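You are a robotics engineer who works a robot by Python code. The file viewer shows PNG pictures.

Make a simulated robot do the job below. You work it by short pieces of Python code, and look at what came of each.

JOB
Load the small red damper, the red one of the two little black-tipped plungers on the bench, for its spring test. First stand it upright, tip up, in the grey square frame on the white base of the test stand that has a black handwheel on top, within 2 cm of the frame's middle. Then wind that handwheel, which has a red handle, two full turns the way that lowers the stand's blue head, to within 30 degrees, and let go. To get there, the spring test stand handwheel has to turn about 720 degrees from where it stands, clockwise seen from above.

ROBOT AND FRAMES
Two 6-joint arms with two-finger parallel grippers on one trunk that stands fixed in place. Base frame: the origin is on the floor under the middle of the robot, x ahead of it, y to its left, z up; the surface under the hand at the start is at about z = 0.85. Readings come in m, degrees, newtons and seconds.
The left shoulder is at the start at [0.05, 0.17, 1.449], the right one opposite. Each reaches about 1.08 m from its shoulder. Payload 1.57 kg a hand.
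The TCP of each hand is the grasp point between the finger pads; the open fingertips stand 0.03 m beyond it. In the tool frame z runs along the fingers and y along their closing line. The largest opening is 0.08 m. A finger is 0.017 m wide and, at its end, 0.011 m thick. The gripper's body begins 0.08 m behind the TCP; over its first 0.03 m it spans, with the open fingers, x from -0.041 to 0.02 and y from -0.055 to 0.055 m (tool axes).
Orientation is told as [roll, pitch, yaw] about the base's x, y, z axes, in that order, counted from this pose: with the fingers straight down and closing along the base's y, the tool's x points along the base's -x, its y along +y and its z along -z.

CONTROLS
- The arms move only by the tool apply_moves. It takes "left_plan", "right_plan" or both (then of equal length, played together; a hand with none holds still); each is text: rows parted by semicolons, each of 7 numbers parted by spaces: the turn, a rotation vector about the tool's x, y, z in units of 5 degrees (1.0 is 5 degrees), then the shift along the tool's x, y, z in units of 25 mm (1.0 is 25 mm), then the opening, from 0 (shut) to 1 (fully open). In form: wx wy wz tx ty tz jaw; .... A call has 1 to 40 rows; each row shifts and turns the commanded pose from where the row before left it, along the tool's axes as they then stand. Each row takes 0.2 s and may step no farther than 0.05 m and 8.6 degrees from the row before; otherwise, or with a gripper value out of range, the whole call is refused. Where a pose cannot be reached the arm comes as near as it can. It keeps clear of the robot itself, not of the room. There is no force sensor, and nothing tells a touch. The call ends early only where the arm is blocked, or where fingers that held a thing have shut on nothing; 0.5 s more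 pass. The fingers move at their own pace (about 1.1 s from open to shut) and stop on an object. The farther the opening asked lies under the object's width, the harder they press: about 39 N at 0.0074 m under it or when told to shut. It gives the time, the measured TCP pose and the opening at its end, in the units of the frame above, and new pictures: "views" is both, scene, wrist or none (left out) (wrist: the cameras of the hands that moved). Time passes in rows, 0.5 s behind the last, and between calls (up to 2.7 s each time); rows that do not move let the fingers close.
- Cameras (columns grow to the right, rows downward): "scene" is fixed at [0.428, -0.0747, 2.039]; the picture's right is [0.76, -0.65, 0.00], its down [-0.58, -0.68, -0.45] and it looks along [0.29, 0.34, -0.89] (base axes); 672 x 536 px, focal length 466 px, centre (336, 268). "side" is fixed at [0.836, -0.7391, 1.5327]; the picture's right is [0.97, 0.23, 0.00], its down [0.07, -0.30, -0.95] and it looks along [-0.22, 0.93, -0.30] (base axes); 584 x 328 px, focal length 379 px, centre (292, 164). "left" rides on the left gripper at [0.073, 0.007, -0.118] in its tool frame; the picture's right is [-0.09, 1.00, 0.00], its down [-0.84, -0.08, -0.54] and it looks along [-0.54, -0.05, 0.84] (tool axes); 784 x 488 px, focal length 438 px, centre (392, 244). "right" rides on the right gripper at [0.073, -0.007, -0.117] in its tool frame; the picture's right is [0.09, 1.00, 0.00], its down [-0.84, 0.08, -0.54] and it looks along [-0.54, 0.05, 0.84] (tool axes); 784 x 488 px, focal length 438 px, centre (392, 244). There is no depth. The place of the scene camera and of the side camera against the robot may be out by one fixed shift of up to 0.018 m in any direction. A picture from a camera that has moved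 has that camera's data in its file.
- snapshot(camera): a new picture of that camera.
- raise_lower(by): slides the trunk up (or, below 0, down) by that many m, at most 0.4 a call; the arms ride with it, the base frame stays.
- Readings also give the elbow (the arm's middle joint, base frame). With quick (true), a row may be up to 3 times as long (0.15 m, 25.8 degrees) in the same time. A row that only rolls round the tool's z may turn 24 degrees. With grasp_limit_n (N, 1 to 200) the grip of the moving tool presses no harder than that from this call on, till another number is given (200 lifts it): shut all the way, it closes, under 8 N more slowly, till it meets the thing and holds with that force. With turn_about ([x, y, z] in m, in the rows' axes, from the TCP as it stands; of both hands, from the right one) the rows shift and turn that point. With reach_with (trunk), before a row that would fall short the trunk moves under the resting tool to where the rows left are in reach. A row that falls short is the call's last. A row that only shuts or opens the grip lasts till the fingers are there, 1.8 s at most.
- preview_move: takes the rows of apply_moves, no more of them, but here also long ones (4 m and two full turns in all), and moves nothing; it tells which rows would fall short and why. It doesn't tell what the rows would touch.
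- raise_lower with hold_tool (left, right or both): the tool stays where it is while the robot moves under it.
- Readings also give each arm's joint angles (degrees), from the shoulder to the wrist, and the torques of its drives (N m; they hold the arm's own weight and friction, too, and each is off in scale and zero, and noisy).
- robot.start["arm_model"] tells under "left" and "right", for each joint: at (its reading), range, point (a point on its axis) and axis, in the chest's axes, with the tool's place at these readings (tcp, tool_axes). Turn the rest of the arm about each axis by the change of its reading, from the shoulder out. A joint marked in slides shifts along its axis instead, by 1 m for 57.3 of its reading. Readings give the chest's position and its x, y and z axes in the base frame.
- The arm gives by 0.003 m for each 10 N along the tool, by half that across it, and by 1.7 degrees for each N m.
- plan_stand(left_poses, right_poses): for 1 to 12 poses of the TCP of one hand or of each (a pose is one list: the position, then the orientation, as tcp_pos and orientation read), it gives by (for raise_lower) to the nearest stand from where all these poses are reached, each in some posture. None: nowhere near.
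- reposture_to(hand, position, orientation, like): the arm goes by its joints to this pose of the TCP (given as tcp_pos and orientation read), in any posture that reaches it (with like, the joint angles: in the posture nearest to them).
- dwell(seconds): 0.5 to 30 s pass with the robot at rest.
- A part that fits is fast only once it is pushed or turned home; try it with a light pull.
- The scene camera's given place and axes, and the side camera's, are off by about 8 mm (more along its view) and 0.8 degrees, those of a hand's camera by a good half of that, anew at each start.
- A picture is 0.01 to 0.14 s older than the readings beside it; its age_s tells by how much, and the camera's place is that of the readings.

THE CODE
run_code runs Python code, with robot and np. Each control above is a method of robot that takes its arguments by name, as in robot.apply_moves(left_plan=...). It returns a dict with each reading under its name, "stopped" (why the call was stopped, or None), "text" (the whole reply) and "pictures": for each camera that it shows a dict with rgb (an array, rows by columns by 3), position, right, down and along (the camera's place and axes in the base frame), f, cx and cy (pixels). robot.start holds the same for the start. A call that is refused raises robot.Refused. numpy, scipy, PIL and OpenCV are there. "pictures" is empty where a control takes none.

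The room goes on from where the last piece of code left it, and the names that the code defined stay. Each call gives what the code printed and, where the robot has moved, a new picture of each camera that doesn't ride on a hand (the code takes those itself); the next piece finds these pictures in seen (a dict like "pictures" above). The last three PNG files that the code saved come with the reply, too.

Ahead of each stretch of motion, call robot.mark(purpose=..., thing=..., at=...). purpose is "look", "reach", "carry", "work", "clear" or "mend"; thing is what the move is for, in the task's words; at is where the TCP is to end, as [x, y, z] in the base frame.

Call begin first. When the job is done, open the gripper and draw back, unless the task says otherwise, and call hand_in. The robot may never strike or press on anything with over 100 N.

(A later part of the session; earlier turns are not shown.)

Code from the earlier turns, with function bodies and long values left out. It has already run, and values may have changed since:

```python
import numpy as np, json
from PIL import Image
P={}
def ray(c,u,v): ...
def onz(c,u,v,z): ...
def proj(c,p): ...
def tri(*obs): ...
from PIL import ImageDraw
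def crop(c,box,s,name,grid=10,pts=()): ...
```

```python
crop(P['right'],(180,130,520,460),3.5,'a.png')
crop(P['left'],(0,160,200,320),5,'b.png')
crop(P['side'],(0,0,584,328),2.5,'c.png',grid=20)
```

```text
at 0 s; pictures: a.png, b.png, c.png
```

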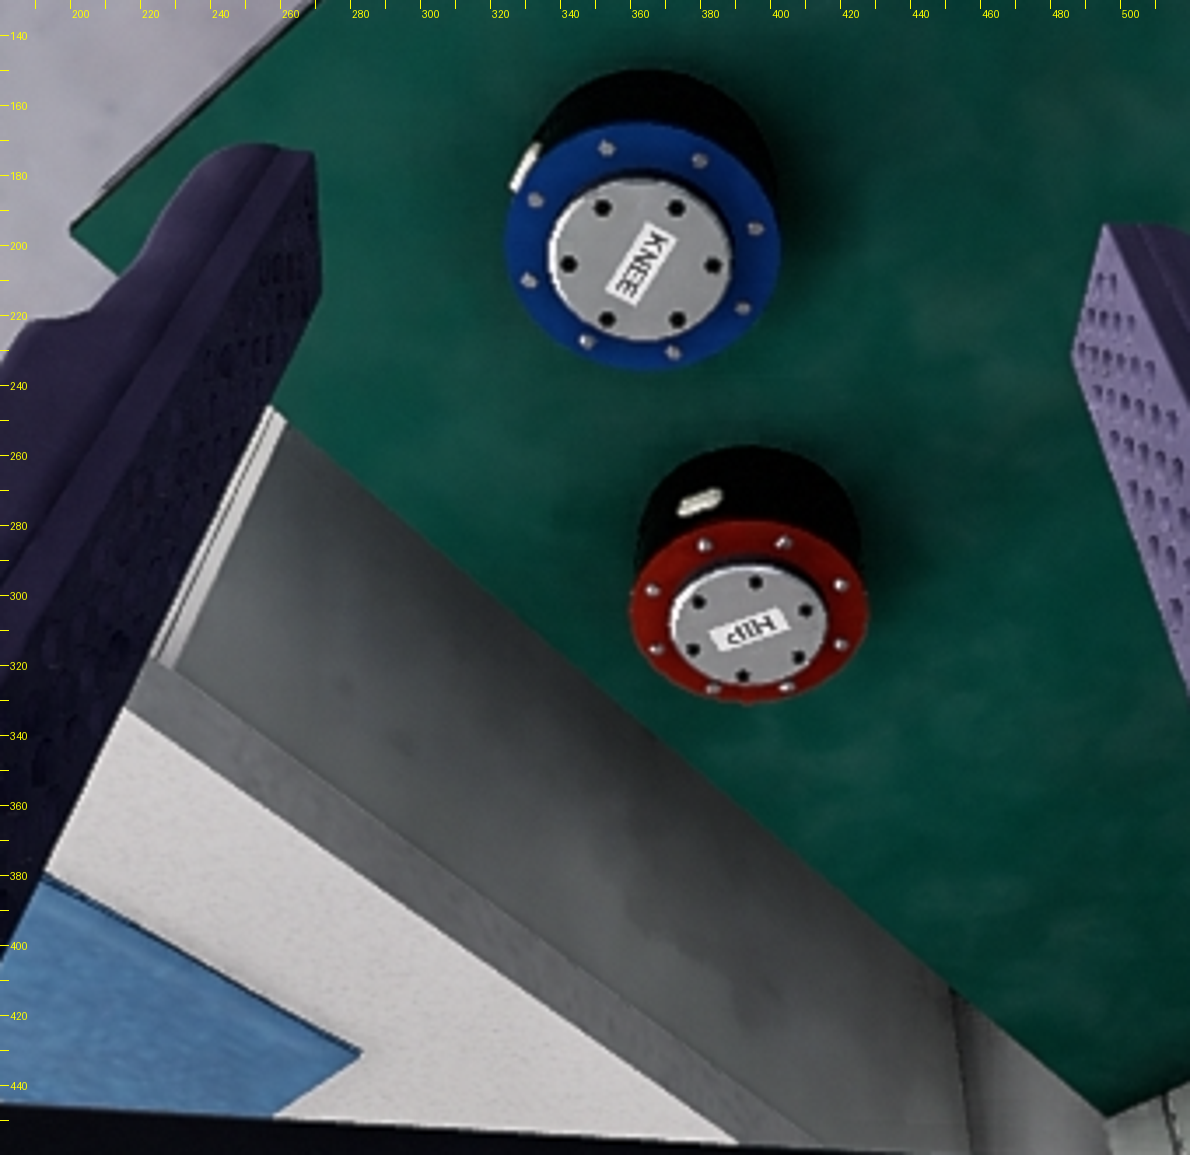

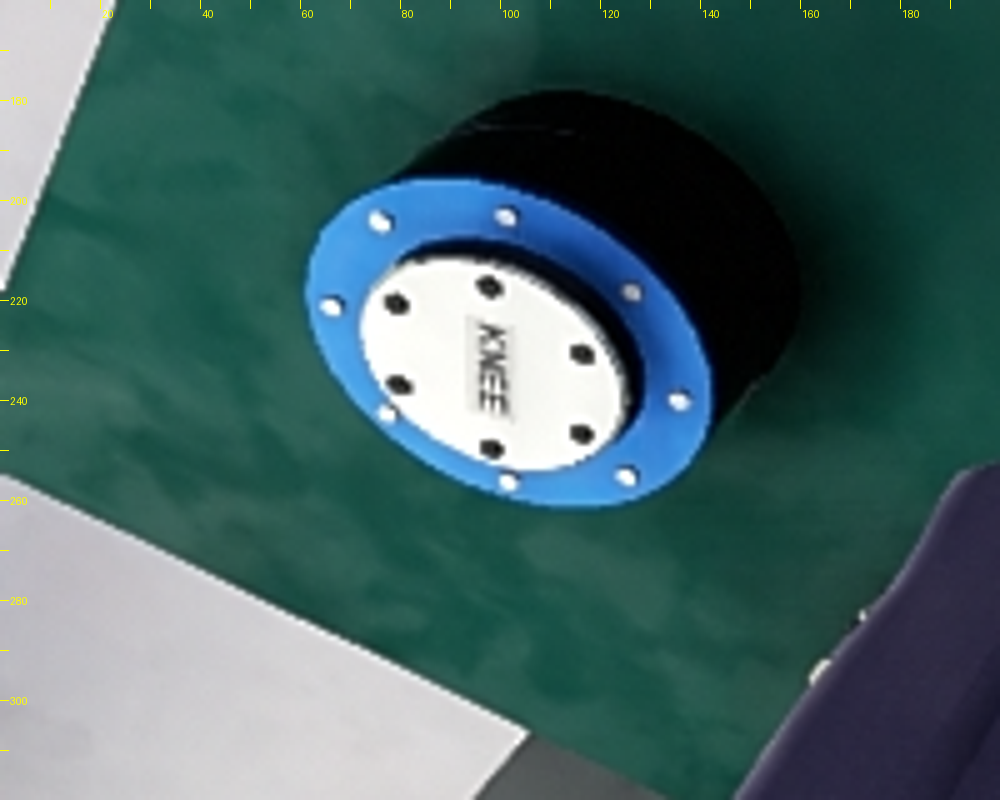

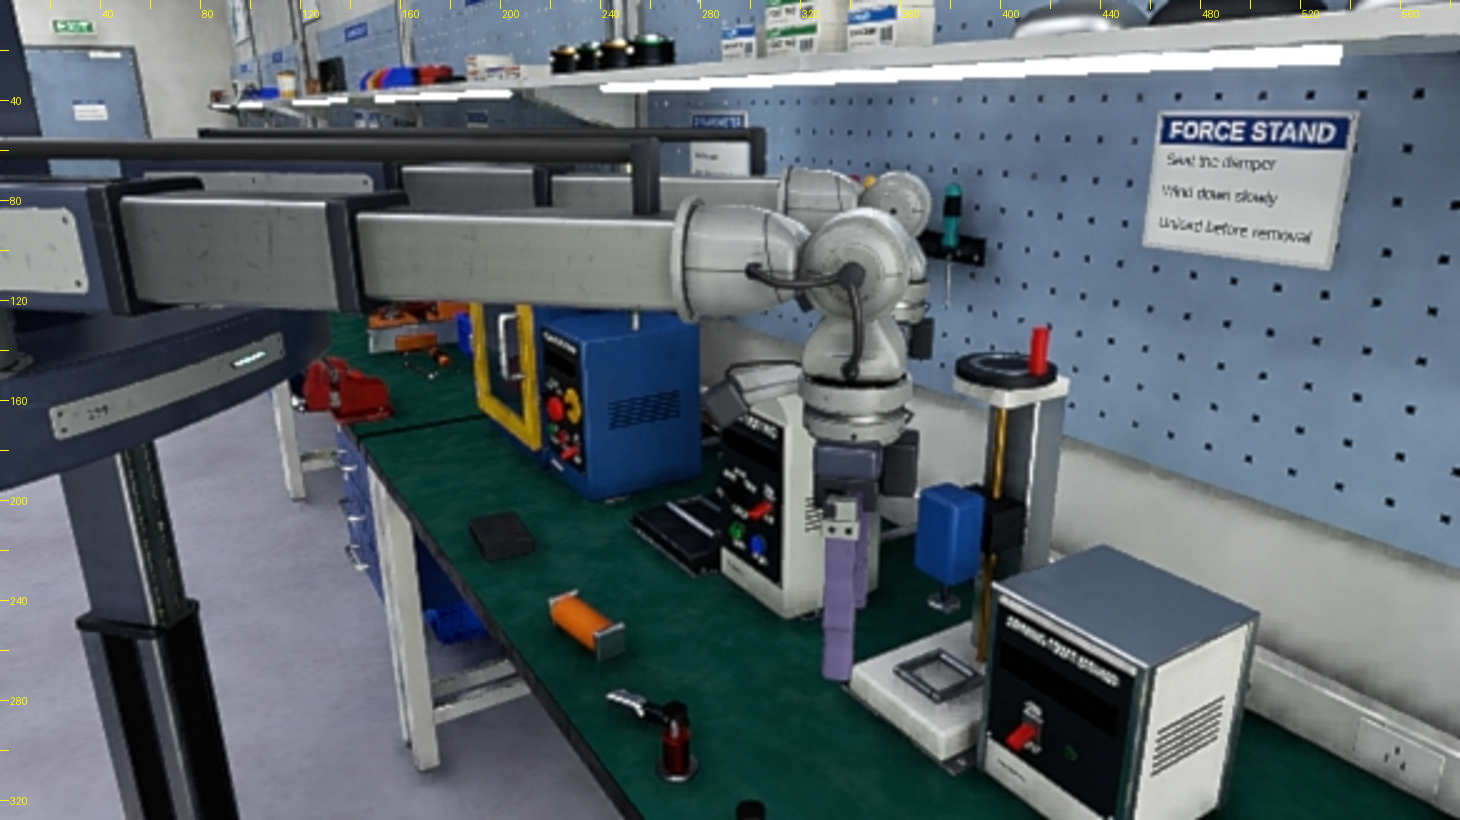

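```python
from scipy.optimize import least_squares
from scipy.spatial.transform import Rotation as Rot
OBS={
'plateFR':dict(scene=(410,318.3),side=(381.3,309.3),left=(381.2,135.8),right=(650,160.5)),
'bolt':dict(side=(384.7,304.7),left=(398.5,143),right=(665.3,169.3)),
'frameFR':dict(scene=(389.3,299.5),side=(375,279.5),left=(442.5,123),right=(735.8,163.8)),
'frameFL':dict(scene=(360.5,297.7),side=(357.3,267.3),left=(495.5,63)),
'frameBL':dict(scene=(362,272.2),side=(376,259.5),left=(549.5,114.5)),
'boxFL':dict(side=(396.8,233.3),left=(402.5,263.5)),
'boxFR':dict(scene=(503,276.6),side=(459.7,267),left=(277,387)),
'boxBL':dict(side=(441.3,217.5),left=(553.5,366)),
'boxBR':dict(scene=(496,214),side=(503.8,245),left=(420,457.5)),
'led':dict(scene=(461.6,297.2),side=(428,301.2),left=(332,261.5),right=(598.5,272.5)),
'knee':dict(left=(98,233.6),right=(363.1,205.3),scene=(530.4,392)),
'hip':dict(right=(394,309.8),scene=(552,338.2)),
'benchFR':dict(right=(200,196),scene=(600.4,452.8)),
'benchBR':dict(right=(496.5,448.5),scene=(558.2,212.4)),
'tiptop':dict(scene=(341.5,399.5),side=(270.2,283.2)),
'dbase':dict(scene=(341.8,407),side=(270.7,306.5)),
'blacktop':dict(scene=(414.5,411.5),side=(300.3,322.8)),
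'handletop':dict(scene=(412.9,166.3),side=(416.3,131.5)),
'wheelc':dict(scene=(388.2,179.5),side=(402.4,145.7)),
}
CN=['scene','side','left','right']
def adj(c,x):
    R=Rot.from_rotvec(x[3:6]).as_matrix()
    d=dict(c); d['position']=np.array(c['position'])+x[:3]
    for k in ['right','down','along']: d[k]=R@np.array(c[k])
    return d
names=list(OBS)
p0=[tri(*[(P[c],*uv) for c,uv in OBS[n].items()]) for n in names]
for n,p in zip(names,p0): print(n,p)
def res(x):
    C={c:adj(P[c],x[6*i:6*i+6]) for i,c in enumerate(CN)}
    r=[]
    for i,c in enumerate(CN):
        sp,sr=(0.010,0.6) if i<2 else (0.003,0.3)
        r+=list(x[6*i:6*i+3]/sp)+list(x[6*i+3:6*i+6]/np.radians(sr))
    for j,n in enumerate(names):
        p=x[24+3*j:27+3*j]
        for c,uv in OBS[n].items(): r+=list((proj(C[c],p)-uv)/0.6)
    a=x[24+3*names.index('benchFR')+2];b=x[24+3*names.index('benchBR')+2]
    r.append((a-b)/0.001)
    return np.array(r)
s=least_squares(res,np.r_[np.zeros(24),np.concatenate([p[0] for p in p0])])
print(s.cost)
X=s.x
for i,c in enumerate(CN): print(c,X[6*i:6*i+3],np.degrees(X[6*i+3:6*i+6]))
C={c:adj(P[c],X[6*i:6*i+6]) for i,c in enumerate(CN)}
PT={}
for j,n in enumerate(names):
    PT[n]=X[24+3*j:27+3*j];print(n,PT[n],[np.round(proj(C[c],PT[n])-uv,1) for c,uv in OBS[n].items()])
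```

```text
plateFR (array([0.8816, 0.1442, 0.8523]), [array([ 0.3, -4. ]), array([ 1.8, -0.3]), array([-5.1, -4.2]), array([-1. , -7.1])])
bolt (array([0.8934, 0.1679, 0.854 ]), [array([ 2.9, -1.2]), array([-1.1, -2.8]), array([-0.5, -4.3])])
frameFR (array([0.8604, 0.2102, 0.8971]), [array([ 0.3, -4.1]), array([ 1.6, -0.2]), array([-6.5, -3.1]), array([ 0.8, -8.4])])
frameFL (array([0.8046, 0.2643, 0.8923]), [array([-0.2, -3.2]), array([0.5, 0.4]), array([-6.1, -6.9])])
frameBL (array([0.8581, 0.3184, 0.8952]), [array([-0.3, -3.4]), array([ 0.5, -0.1]), array([-7.7, -7. ])])
boxFL (array([0.9053, 0.1665, 1.0739]), [array([ 2.2, -1.4]), array([-2.6, -8.4])])
boxFR (array([1.0303, 0.0364, 1.0738]), [array([-0.2, -3.3]), array([ 1.4, -0.8]), array([-7. , -9.4])])
boxBL (array([1.0272, 0.2903, 1.0749]), [array([ 1.6, -1.8]), array([-3.2, -7.4])])
boxBR (array([1.1484, 0.16  , 1.0761]), [array([-0.4, -3.1]), array([ 0.7, -1.7]), array([-7.5, -9.4])])
led (array([0.9852, 0.0805, 0.9464]), [array([ 0.4, -3.3]), array([ 2.3, -1.2]), array([-5.5, -5.6]), array([-0.7, -5.7])])
knee (array([ 0.9489, -0.1906,  0.9072]), [array([-2.4, -4.8]), array([-2.8, -3.2]), array([ 1.2, -4.2])])
hip (array([ 1.0555, -0.1422,  0.9619]), [array([ 0.5, -0.3]), array([0.3, 0.1])])
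benchFR (array([ 0.9915, -0.4029,  0.8332]), [array([-2.2, -4.5]), array([ 0.8, -2.5])])
benchBR (array([1.4305, 0.0804, 0.8841]), [array([ 1.5, -1. ]), array([1.2, 0.1])])
tiptop (array([0.583 , 0.0849, 0.9255]), [array([ 0.4, -0.9]), array([-0.8,  0.2])])
dbase (array([0.5827, 0.0814, 0.854 ]), [array([ 0.6, -1.4]), array([-1.3,  0.3])])
blacktop (array([ 0.6924, -0.0461,  0.9284]), [array([ 0.3, -0.7]), array([-0.8,  0.2])])
handletop (array([0.9316, 0.2784, 1.3109]), [array([ 0.5, -0.7]), array([-0.6,  0.3])])
wheelc (array([0.902 , 0.3107, 1.2623]), [array([ 0.5, -0.7]), array([-0.6,  0.3])])
11.717555555521814
scene [0.0027 0.004  0.0045] [ 0.4111 -0.3326 -0.1724]
side [0.0072 0.0015 0.0053] [ 0.1256 -0.175   0.0757]
left [ 0.0008 -0.001  -0.0027] [ 0.1242  0.0533 -0.3369]
right [-0.0017  0.0005  0.0018] [-0.0279  0.034   0.3682]
plateFR [0.8851 0.149  0.8561] [array([-0. , -0.2]), array([-0. ,  0.1]), array([-0.1,  0.1]), array([ 0.1, -0.1])]
bolt [0.8932 0.1683 0.8606] [array([-0.2, -0.8]), array([ 0.2, -0.5]), array([-0.5,  0.5])]
frameFR [0.8643 0.2153 0.8989] [array([-0.2, -0.1]), array([0.1, 0.9]), array([-0.2,  0.9]), array([ 0.5, -0.7])]
frameFL [0.8102 0.2678 0.9002] [array([0.4, 0.1]), array([-0.2,  0.1]), array([ 0.1, -0. ])]
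frameBL [0.8644 0.323  0.9014] [array([ 0. , -0.4]), array([-0.,  0.]), array([-0.1, -0.1])]
boxFL [0.9081 0.1666 1.0788] [array([ 0.3, -0.2]), array([-0. , -0.1])]
boxFR [1.0356 0.0408 1.0773] [array([-0.3, -0.1]), array([-0.1,  0.2]), array([-0. ,  0.1])]
boxBL [1.0302 0.2889 1.0791] [array([ 0., -0.]), array([-0., -0.])]
boxBR [1.1557 0.164  1.0795] [array([-0.2,  0. ]), array([ 0.2, -0.1]), array([-0.1, -0. ])]
led [0.9888 0.0852 0.9493] [array([-0.1,  0.5]), array([ 0.1, -0.3]), array([ 0.1, -0.3]), array([-0.1,  0.3])]
knee [ 0.9492 -0.1852  0.9119] [array([-0. , -0.1]), array([0.1, 0. ]), array([0.4, 0.1])]
hip [ 1.0973 -0.1354  0.9137] [array([ 0.1, -0.1]), array([0.2, 0. ])]
benchFR [ 0.9838 -0.3882  0.8598] [array([-0.1,  0.1]), array([-0.1,  0. ])]
benchBR [1.4694 0.0975 0.8599] [array([-0.1, -0. ]), array([-0.1, -0.1])]
tiptop [0.591  0.0961 0.9267] [array([-0.1,  0.1]), array([ 0.2, -0. ])]
dbase [0.5909 0.093  0.8543] [array([ 0.1, -0.3]), array([-0.3,  0.1])]
blacktop [ 0.701  -0.0356  0.929 ] [array([-0.1,  0.1]), array([ 0.1, -0. ])]
handletop [0.9398 0.2869 1.3181] [array([ 0.1, -0.1]), array([-0.1,  0.1])]
wheelc [0.9104 0.3198 1.2692] [array([ 0., -0.]), array([-0.,  0.])]
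at 0 s; pictures: none, as the robot has not moved
```

```python
Fc=(PT['frameFR']+PT['frameBL'])/2
print(Fc)
def zat(c,u,v,xy):
    o,d=ray(c,u,v); t=((np.array(xy)-o[:2])@d[:2])/(d[:2]@d[:2]); return o+t*d
print('platen',zat(C['side'],377.5,241.5,Fc[:2]))
print('head bottom',zat(C['side'],380,229.5,Fc[:2]),'top',zat(C['side'],380,197,Fc[:2]))
def circ(c,r,n=24): return [np.array(c)+r*np.array([np.cos(a),np.sin(a),0]) for a in np.linspace(0,2*np.pi,n,endpoint=False)]
# average pictures for less noise
def avg(cam,n=6):
    ims=[robot.snapshot(camera=cam)['pictures'][cam] for _ in range(n)]
    c=dict(ims[-1]); c['rgb']=np.mean([i['rgb'] for i in ims],0).astype(np.uint8); return c
def gam(c,g=0.6):
    d=dict(c); d['rgb']=(255*(c['rgb']/255.)**g).astype(np.uint8); return d
for k in ['side','scene']:
    C[k]['rgb']=avg(k)['rgb']
crop(gam(C['side']),(345,220,405,290),16,'a.png',grid=5)
crop(gam(C['side'],0.5),(250,274,290,318),24,'b.png',grid=5)
crop(gam(C['scene']),(325,388,360,422),24,'c.png',grid=5)
```

```text
[0.8643 0.2692 0.9002]
platen [0.8634 0.2692 0.9932]
head bottom [0.8676 0.2691 1.0323] top [0.8604 0.2692 1.1317]
at 0 s; pictures: a.png, b.png, c.png
```

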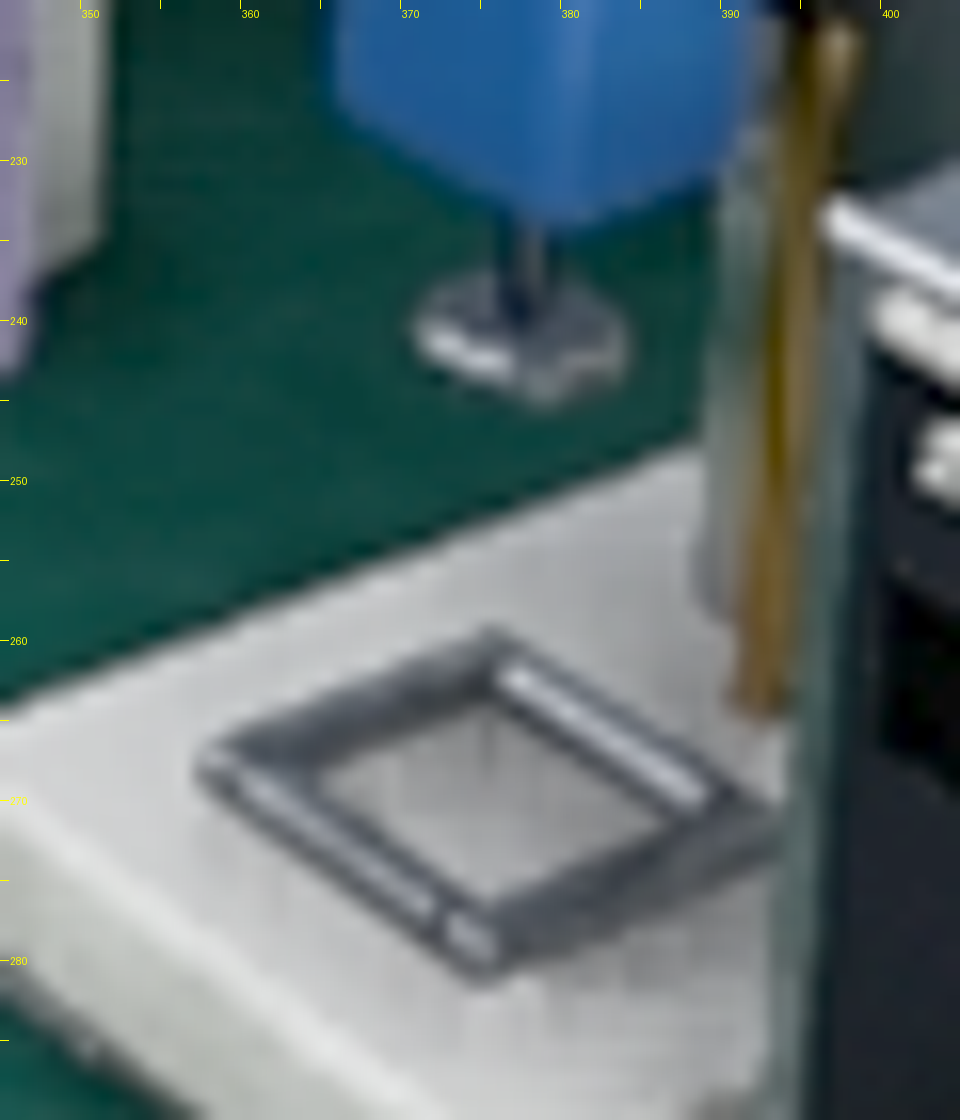

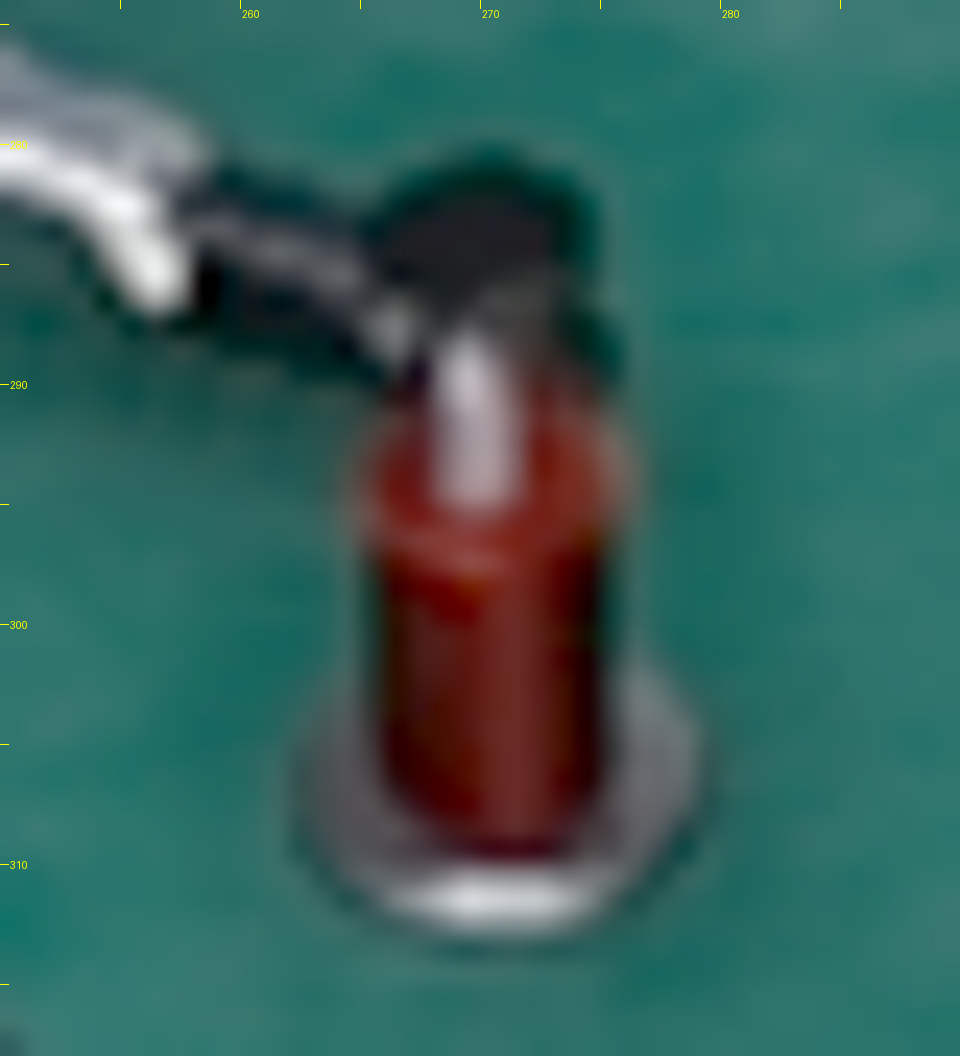

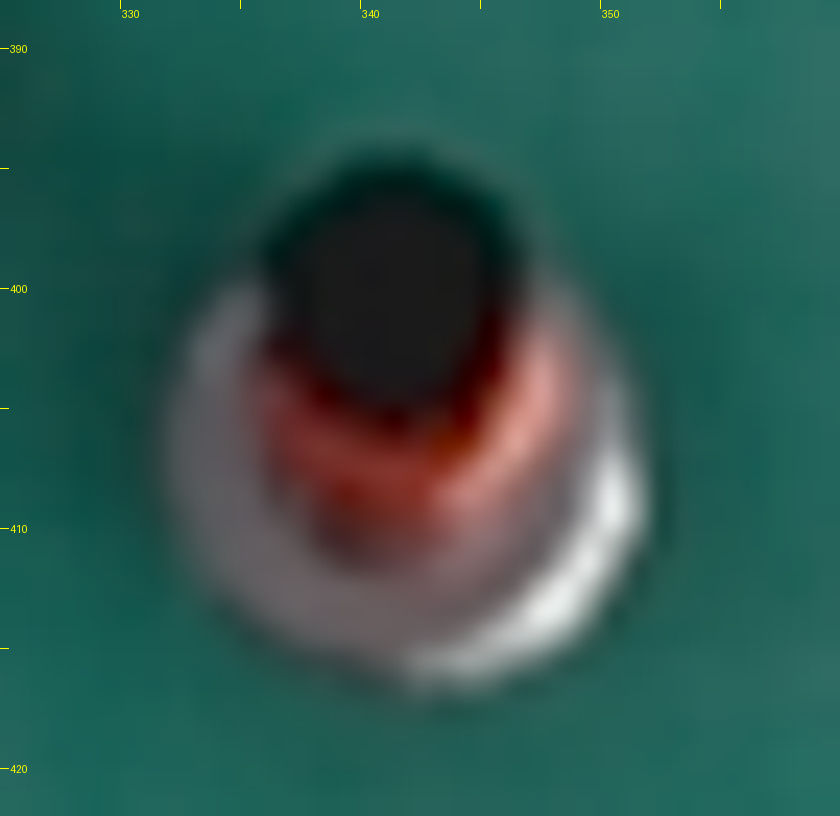

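```python
R0=np.diag([-1.,1,-1])
def Rof(o): return Rot.from_euler('xyz',o,degrees=True).as_matrix()@R0
def oof(R): return Rot.from_matrix(R@R0.T).as_euler('xyz',degrees=True)
def rows(p,R,poses):
    out=[]
    for q,Q,j in poses:
        w=Rot.from_matrix(R.T@Q).as_rotvec(); t=R.T@(np.array(q)-p)
        out.append(' '.join('%.4f'%v for v in list(np.degrees(w)/5)+list(t/0.025)+[j]))
        p,R=np.array(q),Q
    return '; '.join(out)
S=robot.start
pL=np.array(S['left_tcp_pos']);RL=Rof(S['left_orientation'])
pR=np.array(S['right_tcp_pos']);RR=Rof(S['right_orientation'])
print(robot.preview_move(left_plan='; '.join(['0 0 0 0 0 0.8 1']*12))['text'])
print(robot.preview_move(left_plan='; '.join(['0 0 0 0 0 0.8 1']*12),right_plan='; '.join(['0 0 0 0 0 0.8 1']*12))['text'])
print(robot.plan_stand(left_poses=[[0.584,0.088,0.893,0,-60,45]])['text'])
print(Rof([0,-60,45]))
print('drawer handle',tri((C['scene'],485,454),(C['right'],347,50)))
```

```text
left hand would fall short: row 1, 2, 3, 4, 5, 6, 7, 8, 9, 10, 11, 12 (row 1: the arm can't take that pose from this posture; short by 0.02 m and 0.0 degrees; no clear posture reaches the last pose from here; with reach_with the robot looks for a place from which the rows are in reach)
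left hand would fall short: row 1, 2, 3, 4, 5, 6, 7, 8, 9, 10, 11, 12 (row 1: the arm can't take that pose from this posture; short by 0.02 m and 0.0 degrees; no clear posture reaches the last pose from here; with reach_with the robot looks for a place from which the rows are in reach)
right hand would fall short: row 1, 2, 3, 4, 5, 6, 7, 8, 9, 10, 11, 12 (row 1: the arm can't take that pose from this posture; short by 0.02 m and 0.0 degrees; no clear posture reaches the last pose from here; with reach_with the robot looks for a place from which the rows are in reach)
by: None
[[-0.3536 -0.7071  0.6124]
 [-0.3536  0.7071  0.6124]
 [-0.866   0.     -0.5   ]]
drawer handle (array([ 0.8272, -0.2305,  0.6821]), [array([-0.4, -0.8]), array([-1.4, -0.6])])
at 0 s; pictures: scene, side
```

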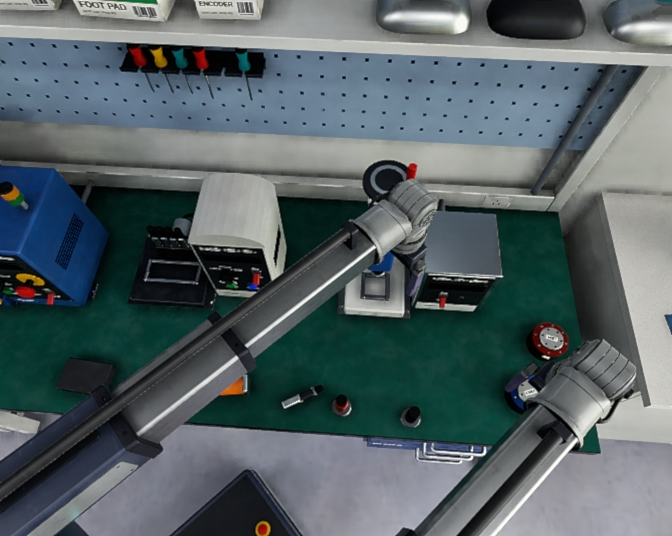

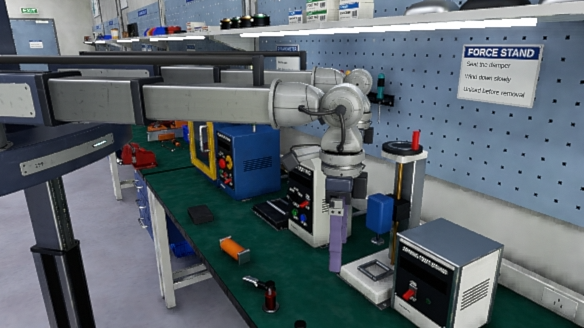

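```python
from scipy.spatial.transform import Slerp
AM=robot.start['arm_model']
def fk(hand,q,cz=None,chest=None):
    m=AM[hand]; p=np.array(m['tcp']); R=np.array(m['tool_axes']).T
    for i in range(6,-1,-1):
        dq=q[i]-m['at'][i]; ax=np.array(m['axis'][i]); pt=np.array(m['point'][i])
        if m['slides'][i]: p=p+ax*dq/57.3
        elif np.linalg.norm(ax)>0:
            Q=Rot.from_rotvec(ax*np.radians(dq)).as_matrix(); p=pt+Q@(p-pt); R=Q@R
    return p+np.array([0.0015,0.0008,cz]),R
def ik(hand,p,R,x0=None):
    def mk(x): return [x[0],0,x[1]/2,x[1]/2,x[2],x[3],x[4]]
    def f(x):
        a,A=fk(hand,mk(x),x[5]); return np.r_[(a-p)*10,Rot.from_matrix(A@R.T).as_rotvec()]
    s=least_squares(f,x0 if x0 is not None else [0,19,0,-90,0,1.449],x_scale=[10,1,10,10,10,.02]); return s.x
print(fk('left',S['left_joint angles'],1.449)[0],pL)
print(fk('right',S['right_joint angles'],1.449)[0],pR)
LW=0.22
def ease(n):
    t=np.arange(1,n+1)/n; return t-np.sin(2*np.pi*t)/(2*np.pi)*0.7
RG=Rof([0,-58,45])
dv=np.array([1,1,0])/2**.5; rv=np.array([1,-1,0])/2**.5
D=np.array([0.591,0.0945,0.853])
for back in [0.01,0.03,0.05,0.07]:
    print(back,ik('left',D-back*dv+[0,0,0.04],RG,[-25,3,50,-70,30,1.0]),ik('left',D-back*dv+[0,0,0.04],RG))
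print('frame',ik('left',Fc-0.01*dv+[0,0,0.04],RG))
Wc=PT['wheelc']
for a in range(0,360,90):
    print('wheel',ik('left',Wc+0.044*np.array([np.cos(np.radians(a)),np.sin(np.radians(a)),0])+[0,0,0.035],RG))
```

```text
[0.7926 0.1708 1.2304] [0.7945 0.1696 1.2268]
[ 0.7924 -0.1692  1.2304] [ 0.7937 -0.1699  1.228 ]
0.01 [-28.1761   3.1918 -56.8276 -75.8221  80.8674   1.0085] [-28.1761   3.1918 -56.8276 -75.8221  80.8674   1.0085]
0.03 [-30.612    2.8834 -57.1381 -77.8647  82.2304   1.0086] [-30.612    2.8834 -57.1381 -77.8647  82.2304   1.0086]
0.05 [-33.1022   2.6228 -57.4021 -79.9597  83.6023   1.0086] [-33.1022   2.6228 -57.4021 -79.9597  83.6023   1.0086]
0.07 [-35.6389   2.4114 -57.6173 -82.0995  84.9816   1.0086] [-35.6389   2.4114 -57.6173 -82.0995  84.9816   1.0086]
frame [ -3.4366  15.8282 -50.102  -55.8004  64.7943   1.0555]
wheel [  1.2753  21.3369 -47.8551 -52.2439  60.973    1.4194]
wheel [  4.8028  18.9518 -45.8984 -49.6684  57.8682   1.4195]
wheel [  1.4392  16.2959 -47.7697 -52.1224  60.8336   1.4195]
wheel [ -2.1081  18.8331 -49.508  -54.7856  63.7513   1.4195]
at 0 s; pictures: none, as the robot has not moved
```

```python
def path(p0,R0_,w1xy,R1,n,j0,j1):
    # wrist centre goes straight at constant height; tool turns on the way
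    w0=p0-LW*R0_[:,2]; w1=np.array([w1xy[0],w1xy[1],w0[2]])
    sl=Slerp([0,1],Rot.from_matrix([R0_,R1])); out=[]
    for t in ease(n):
        t=min(t,1);Q=sl(t).as_matrix(); out.append((w0+(w1-w0)*t+LW*Q[:,2],Q,j0+(j1-j0)*t))
    return out
pre=D-0.075*dv
PL=path(pL,RL,(pre-LW*RG[:,2])[:2],RG,16,1,0.85)
yawR=np.degrees(np.arctan2(-0.38+0.17,0.72-0.05))
PR=path(pR,RR,(0.72,-0.38),Rof([0,0,yawR]),16,1,1)
lp=rows(pL,RL,PL);rp=rows(pR,RR,PR)
print(PL[-1][0],PR[-1][0])
print(robot.preview_move(left_plan=lp,right_plan=rp)['text'])
```

```text
[0.538  0.0415 1.3302] [ 0.72  -0.38   1.228]
every row is in reach
at 0 s; pictures: scene, side
```

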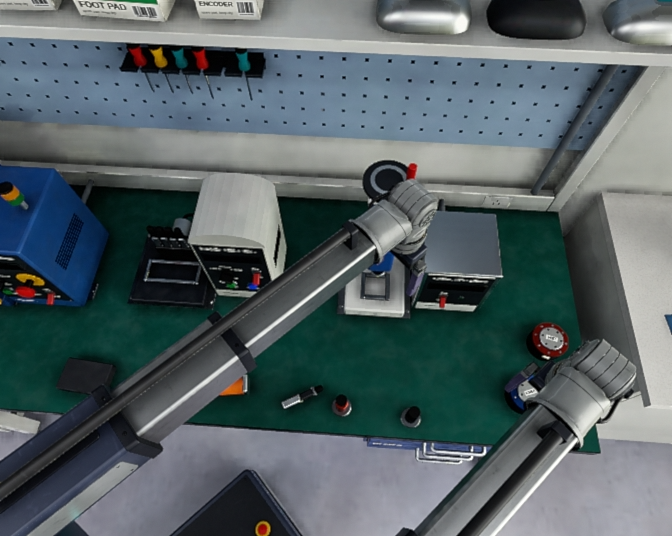

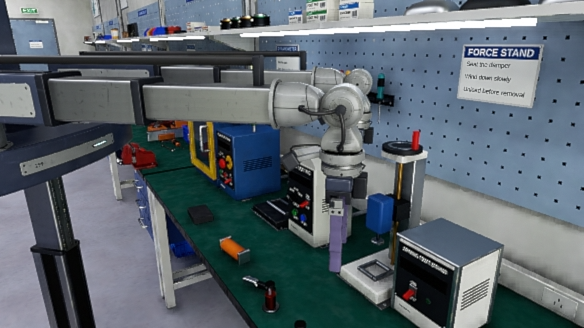

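```python
robot.mark(purpose='reach',thing='small red damper',at=[0.585,0.088,0.892])
r=robot.apply_moves(left_plan=lp,right_plan=rp,views='both')
print(r['text'])
H={}
H['top']=r['pictures']; RD={'top':r}
crop(r['pictures']['left'],(0,0,784,488),1.6,'a.png',grid=20)
crop(r['pictures']['right'],(0,0,784,488),1.2,'b.png',grid=20)
```

```text
time_s: 4.3
left_tcp_pos: [0.5367, 0.0404, 1.3316]
left_orientation: [-0.3, -57.9, 45.1]
left_grip_width: 0.0688
left_joint angles: [-36.2, 0.0, 0.1, 2.2, -57.7, -82.6, 85.5]
left_joint torques: [0.39, 0.07, 0.31, -0.34, -0.8, 0.12, -0.02]
left_elbow: [0.3216, -0.0297, 1.4475]
right_tcp_pos: [0.7181, -0.3794, 1.2274]
right_orientation: [0.3, -0.1, -17.3]
right_grip_width: 0.08
right_joint angles: [17.4, 0.0, 7.4, 9.7, 0.2, -89.9, 0.0]
right_joint torques: [-0.25, -0.03, -0.17, -0.24, -0.04, 0.02, 0.05]
right_elbow: [0.6197, -0.3513, 1.4493]
left joints allow a turn about the tool's z of: [250.0, -80.0]
right joints allow a turn about the tool's z of: [170.0, -170.0]
trunk travel left (down, up): [-0.954, 0.016]
chest position: [0.0, -0.0013, 1.4494]
chest axes: [[1.0, 0.0, -0.0003], [0.0, 1.0, 0.0006], [0.0003, -0.0006, 1.0]]
at 4 s; pictures: scene, side, a.png, b.png
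```

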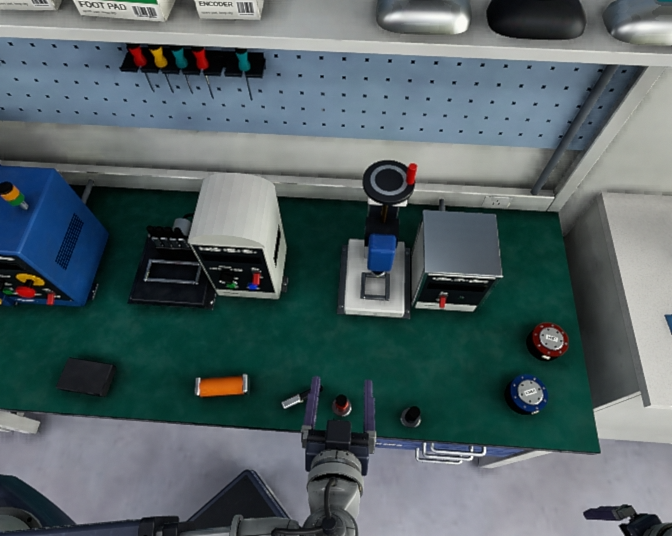

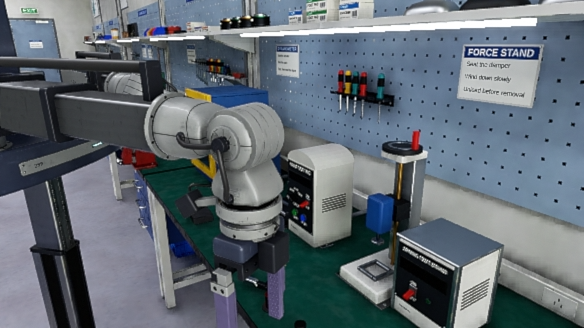

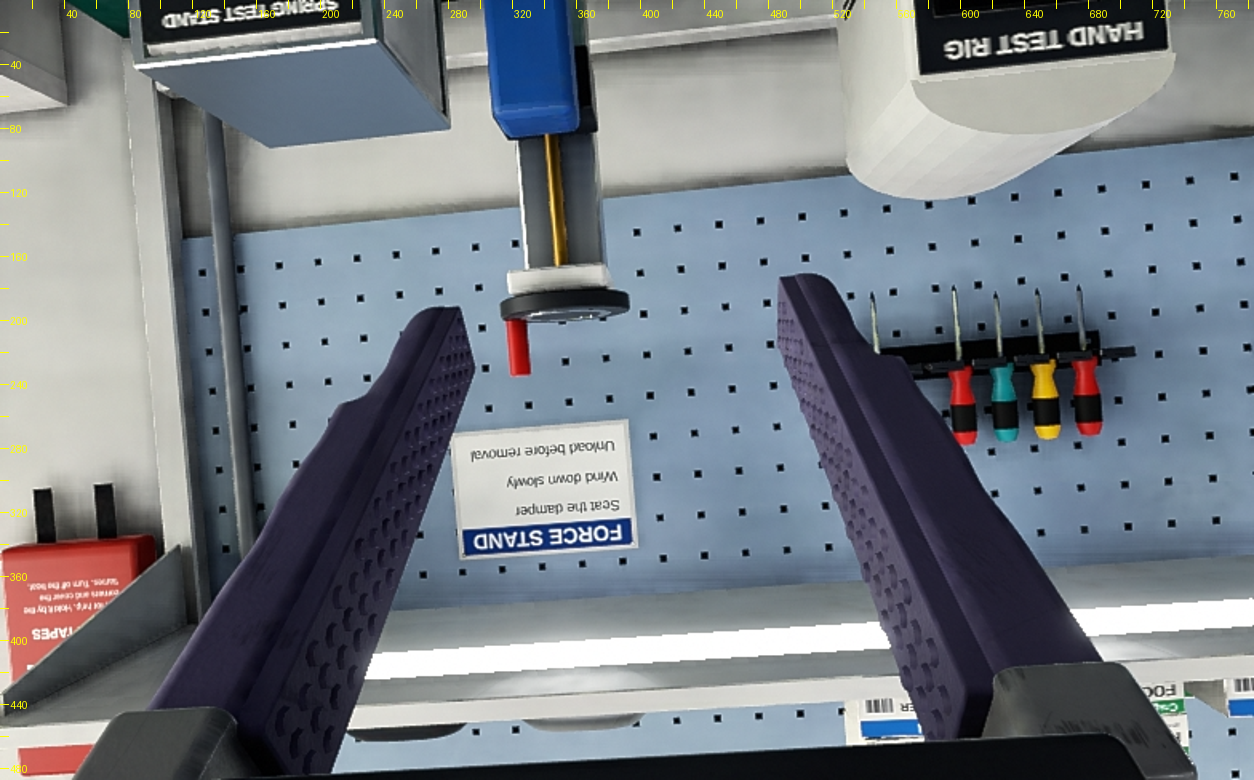

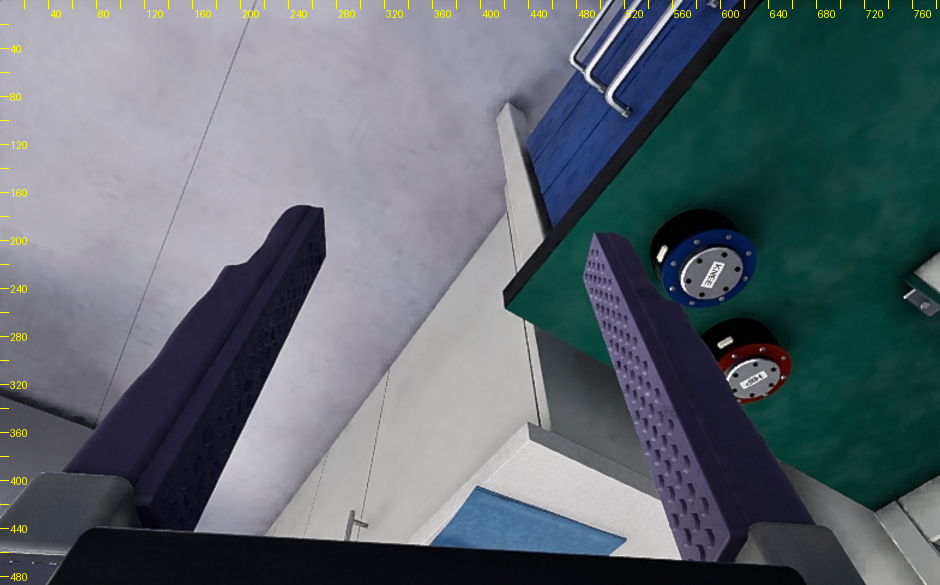

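```python
H['top']['scene']=avg('scene');H['top']['side']=avg('side')
r=robot.raise_lower(by=-0.37)
print(r['text'])
RD['mid']=r
H['mid']={k:avg(k,3) for k in ['left','scene','side']}
crop(H['mid']['left'],(0,0,784,488),1.6,'a.png',grid=20)
crop(gam(H['mid']['left'],0.7),(260,0,460,320),4,'b.png',grid=10)
```

```text
time_s: 8.9
left_tcp_pos: [0.5374, 0.0428, 0.9617]
left_orientation: [-0.1, -57.9, 45.2]
left_grip_width: 0.0688
left_joint angles: [-36.1, 0.0, 0.1, 2.1, -57.6, -82.5, 85.4]
left_joint torques: [0.49, 0.03, -0.15, -0.34, -0.7, 0.12, -0.01]
left_elbow: [0.3237, -0.0298, 1.0821]
right_tcp_pos: [0.7159, -0.3794, 0.8586]
right_orientation: [0.3, -0.1, -17.3]
right_grip_width: 0.08
right_joint angles: [17.5, 0.0, 7.4, 9.7, 0.2, -89.9, 0.0]
right_joint torques: [-0.02, -0.02, 0.0, 0.06, -0.02, -0.01, 0.02]
right_elbow: [0.623, -0.3498, 1.08]
trunk travel left (down, up): [-0.584, 0.386]
chest position: [0.0001, -0.0005, 1.0788]
chest axes: [[1.0, 0.0, -0.0003], [0.0, 1.0, 0.0006], [0.0003, -0.0006, 1.0]]
at 9 s; pictures: scene, side, a.png, b.png
```

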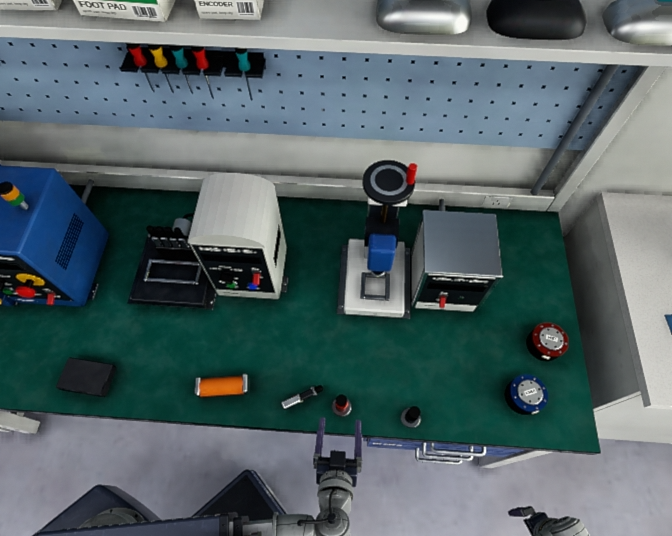

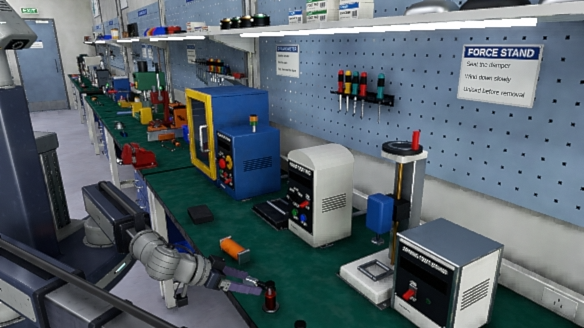

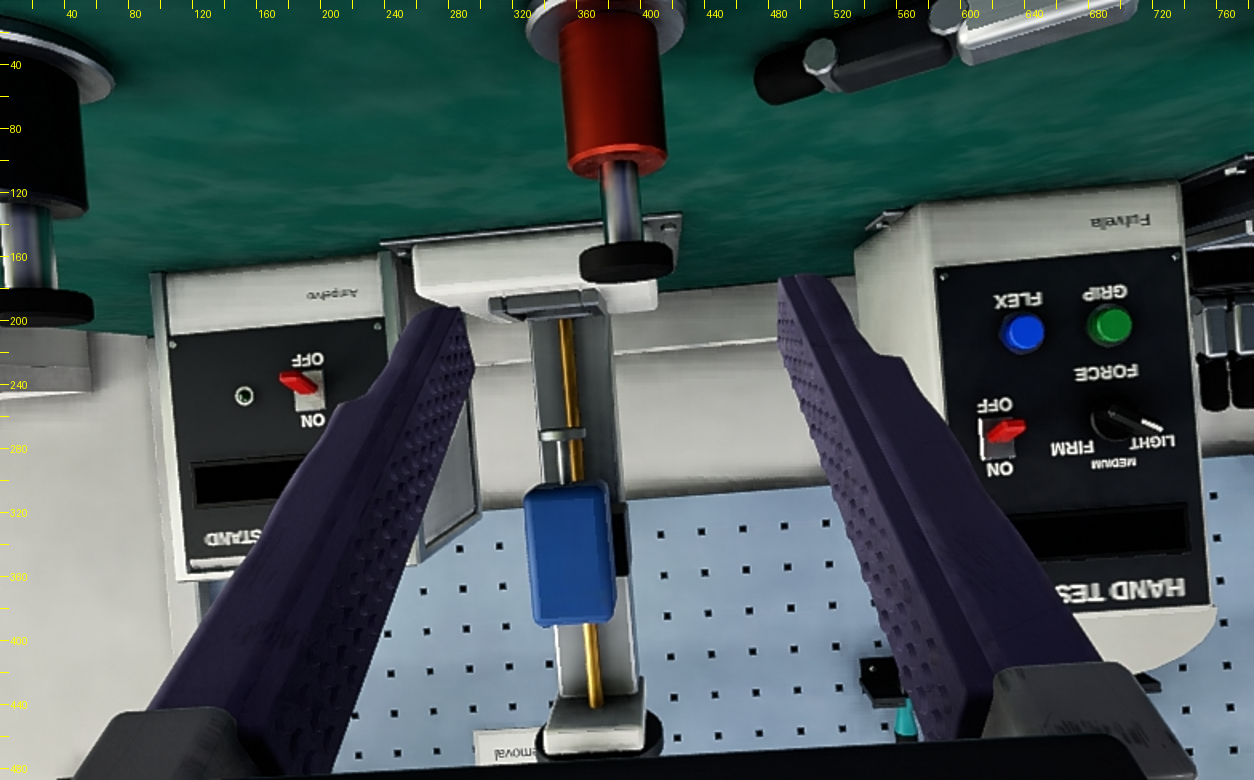

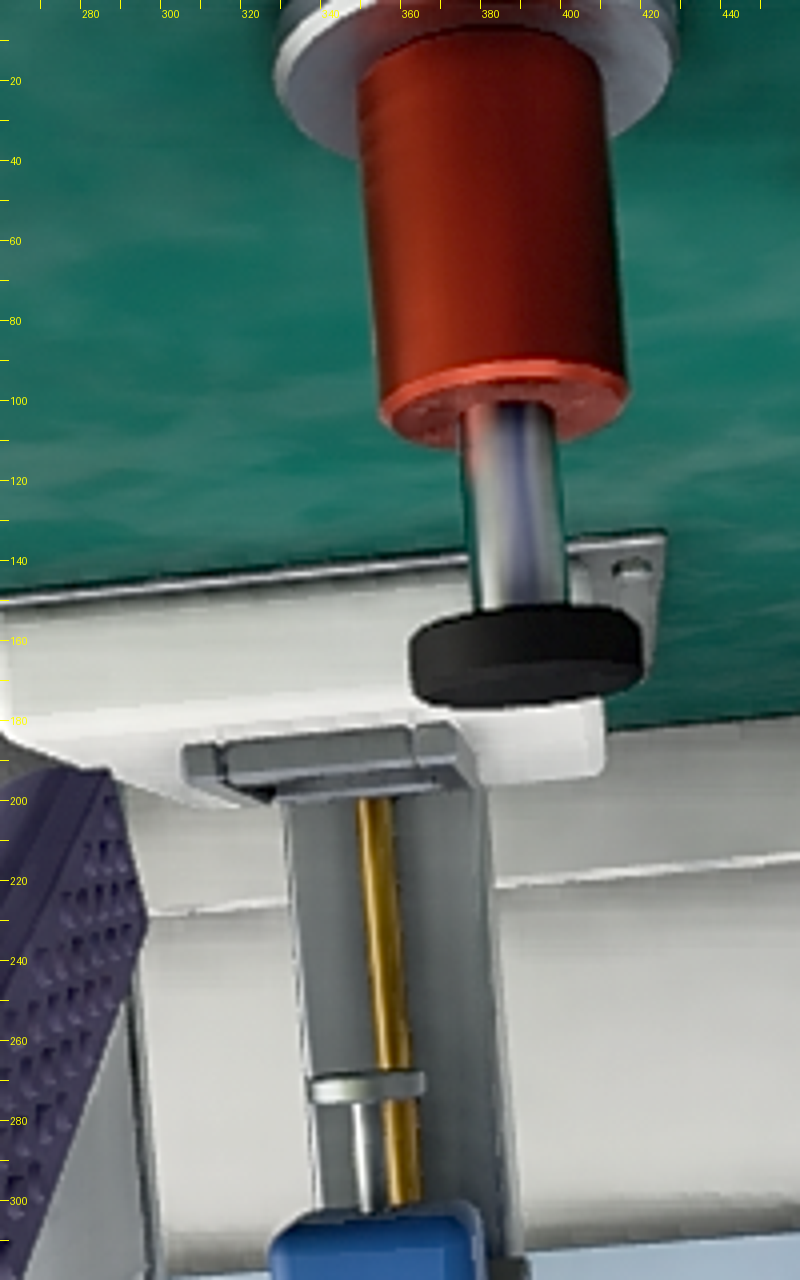

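```python
crop(gam(H['mid']['left'],0.7),(230,125,520,285),5,'a.png',grid=10)
crop(gam(H['top']['left'],0.7),(300,155,405,245),10,'b.png',grid=5)
crop(gam(H['top']['scene'],0.6),(355,152,425,212),15,'c.png',grid=5)
print({k:v for k,v in H['mid']['left'].items() if k!='rgb'})
print({k:v for k,v in H['top']['left'].items() if k!='rgb'})
```

```text
{'position': array([ 0.4348, -0.0507,  0.9637]), 'right': array([-0.6701,  0.7383,  0.0768]), 'down': array([ 0.0445, -0.0633,  0.997 ]), 'along': array([0.741 , 0.6714, 0.0096]), 'f': 437.7, 'cx': 392.0, 'cy': 244.0, 'age_s': 0.048}
{'position': array([ 0.4363, -0.0501,  1.333 ]), 'right': array([-0.6726,  0.7359,  0.078 ]), 'down': array([ 0.0436, -0.0657,  0.9969]), 'along': array([0.7387, 0.6739, 0.0121]), 'f': 437.7, 'cx': 392.0, 'cy': 244.0, 'age_s': 0.028}
at 9 s; pictures: a.png, b.png, c.png
```

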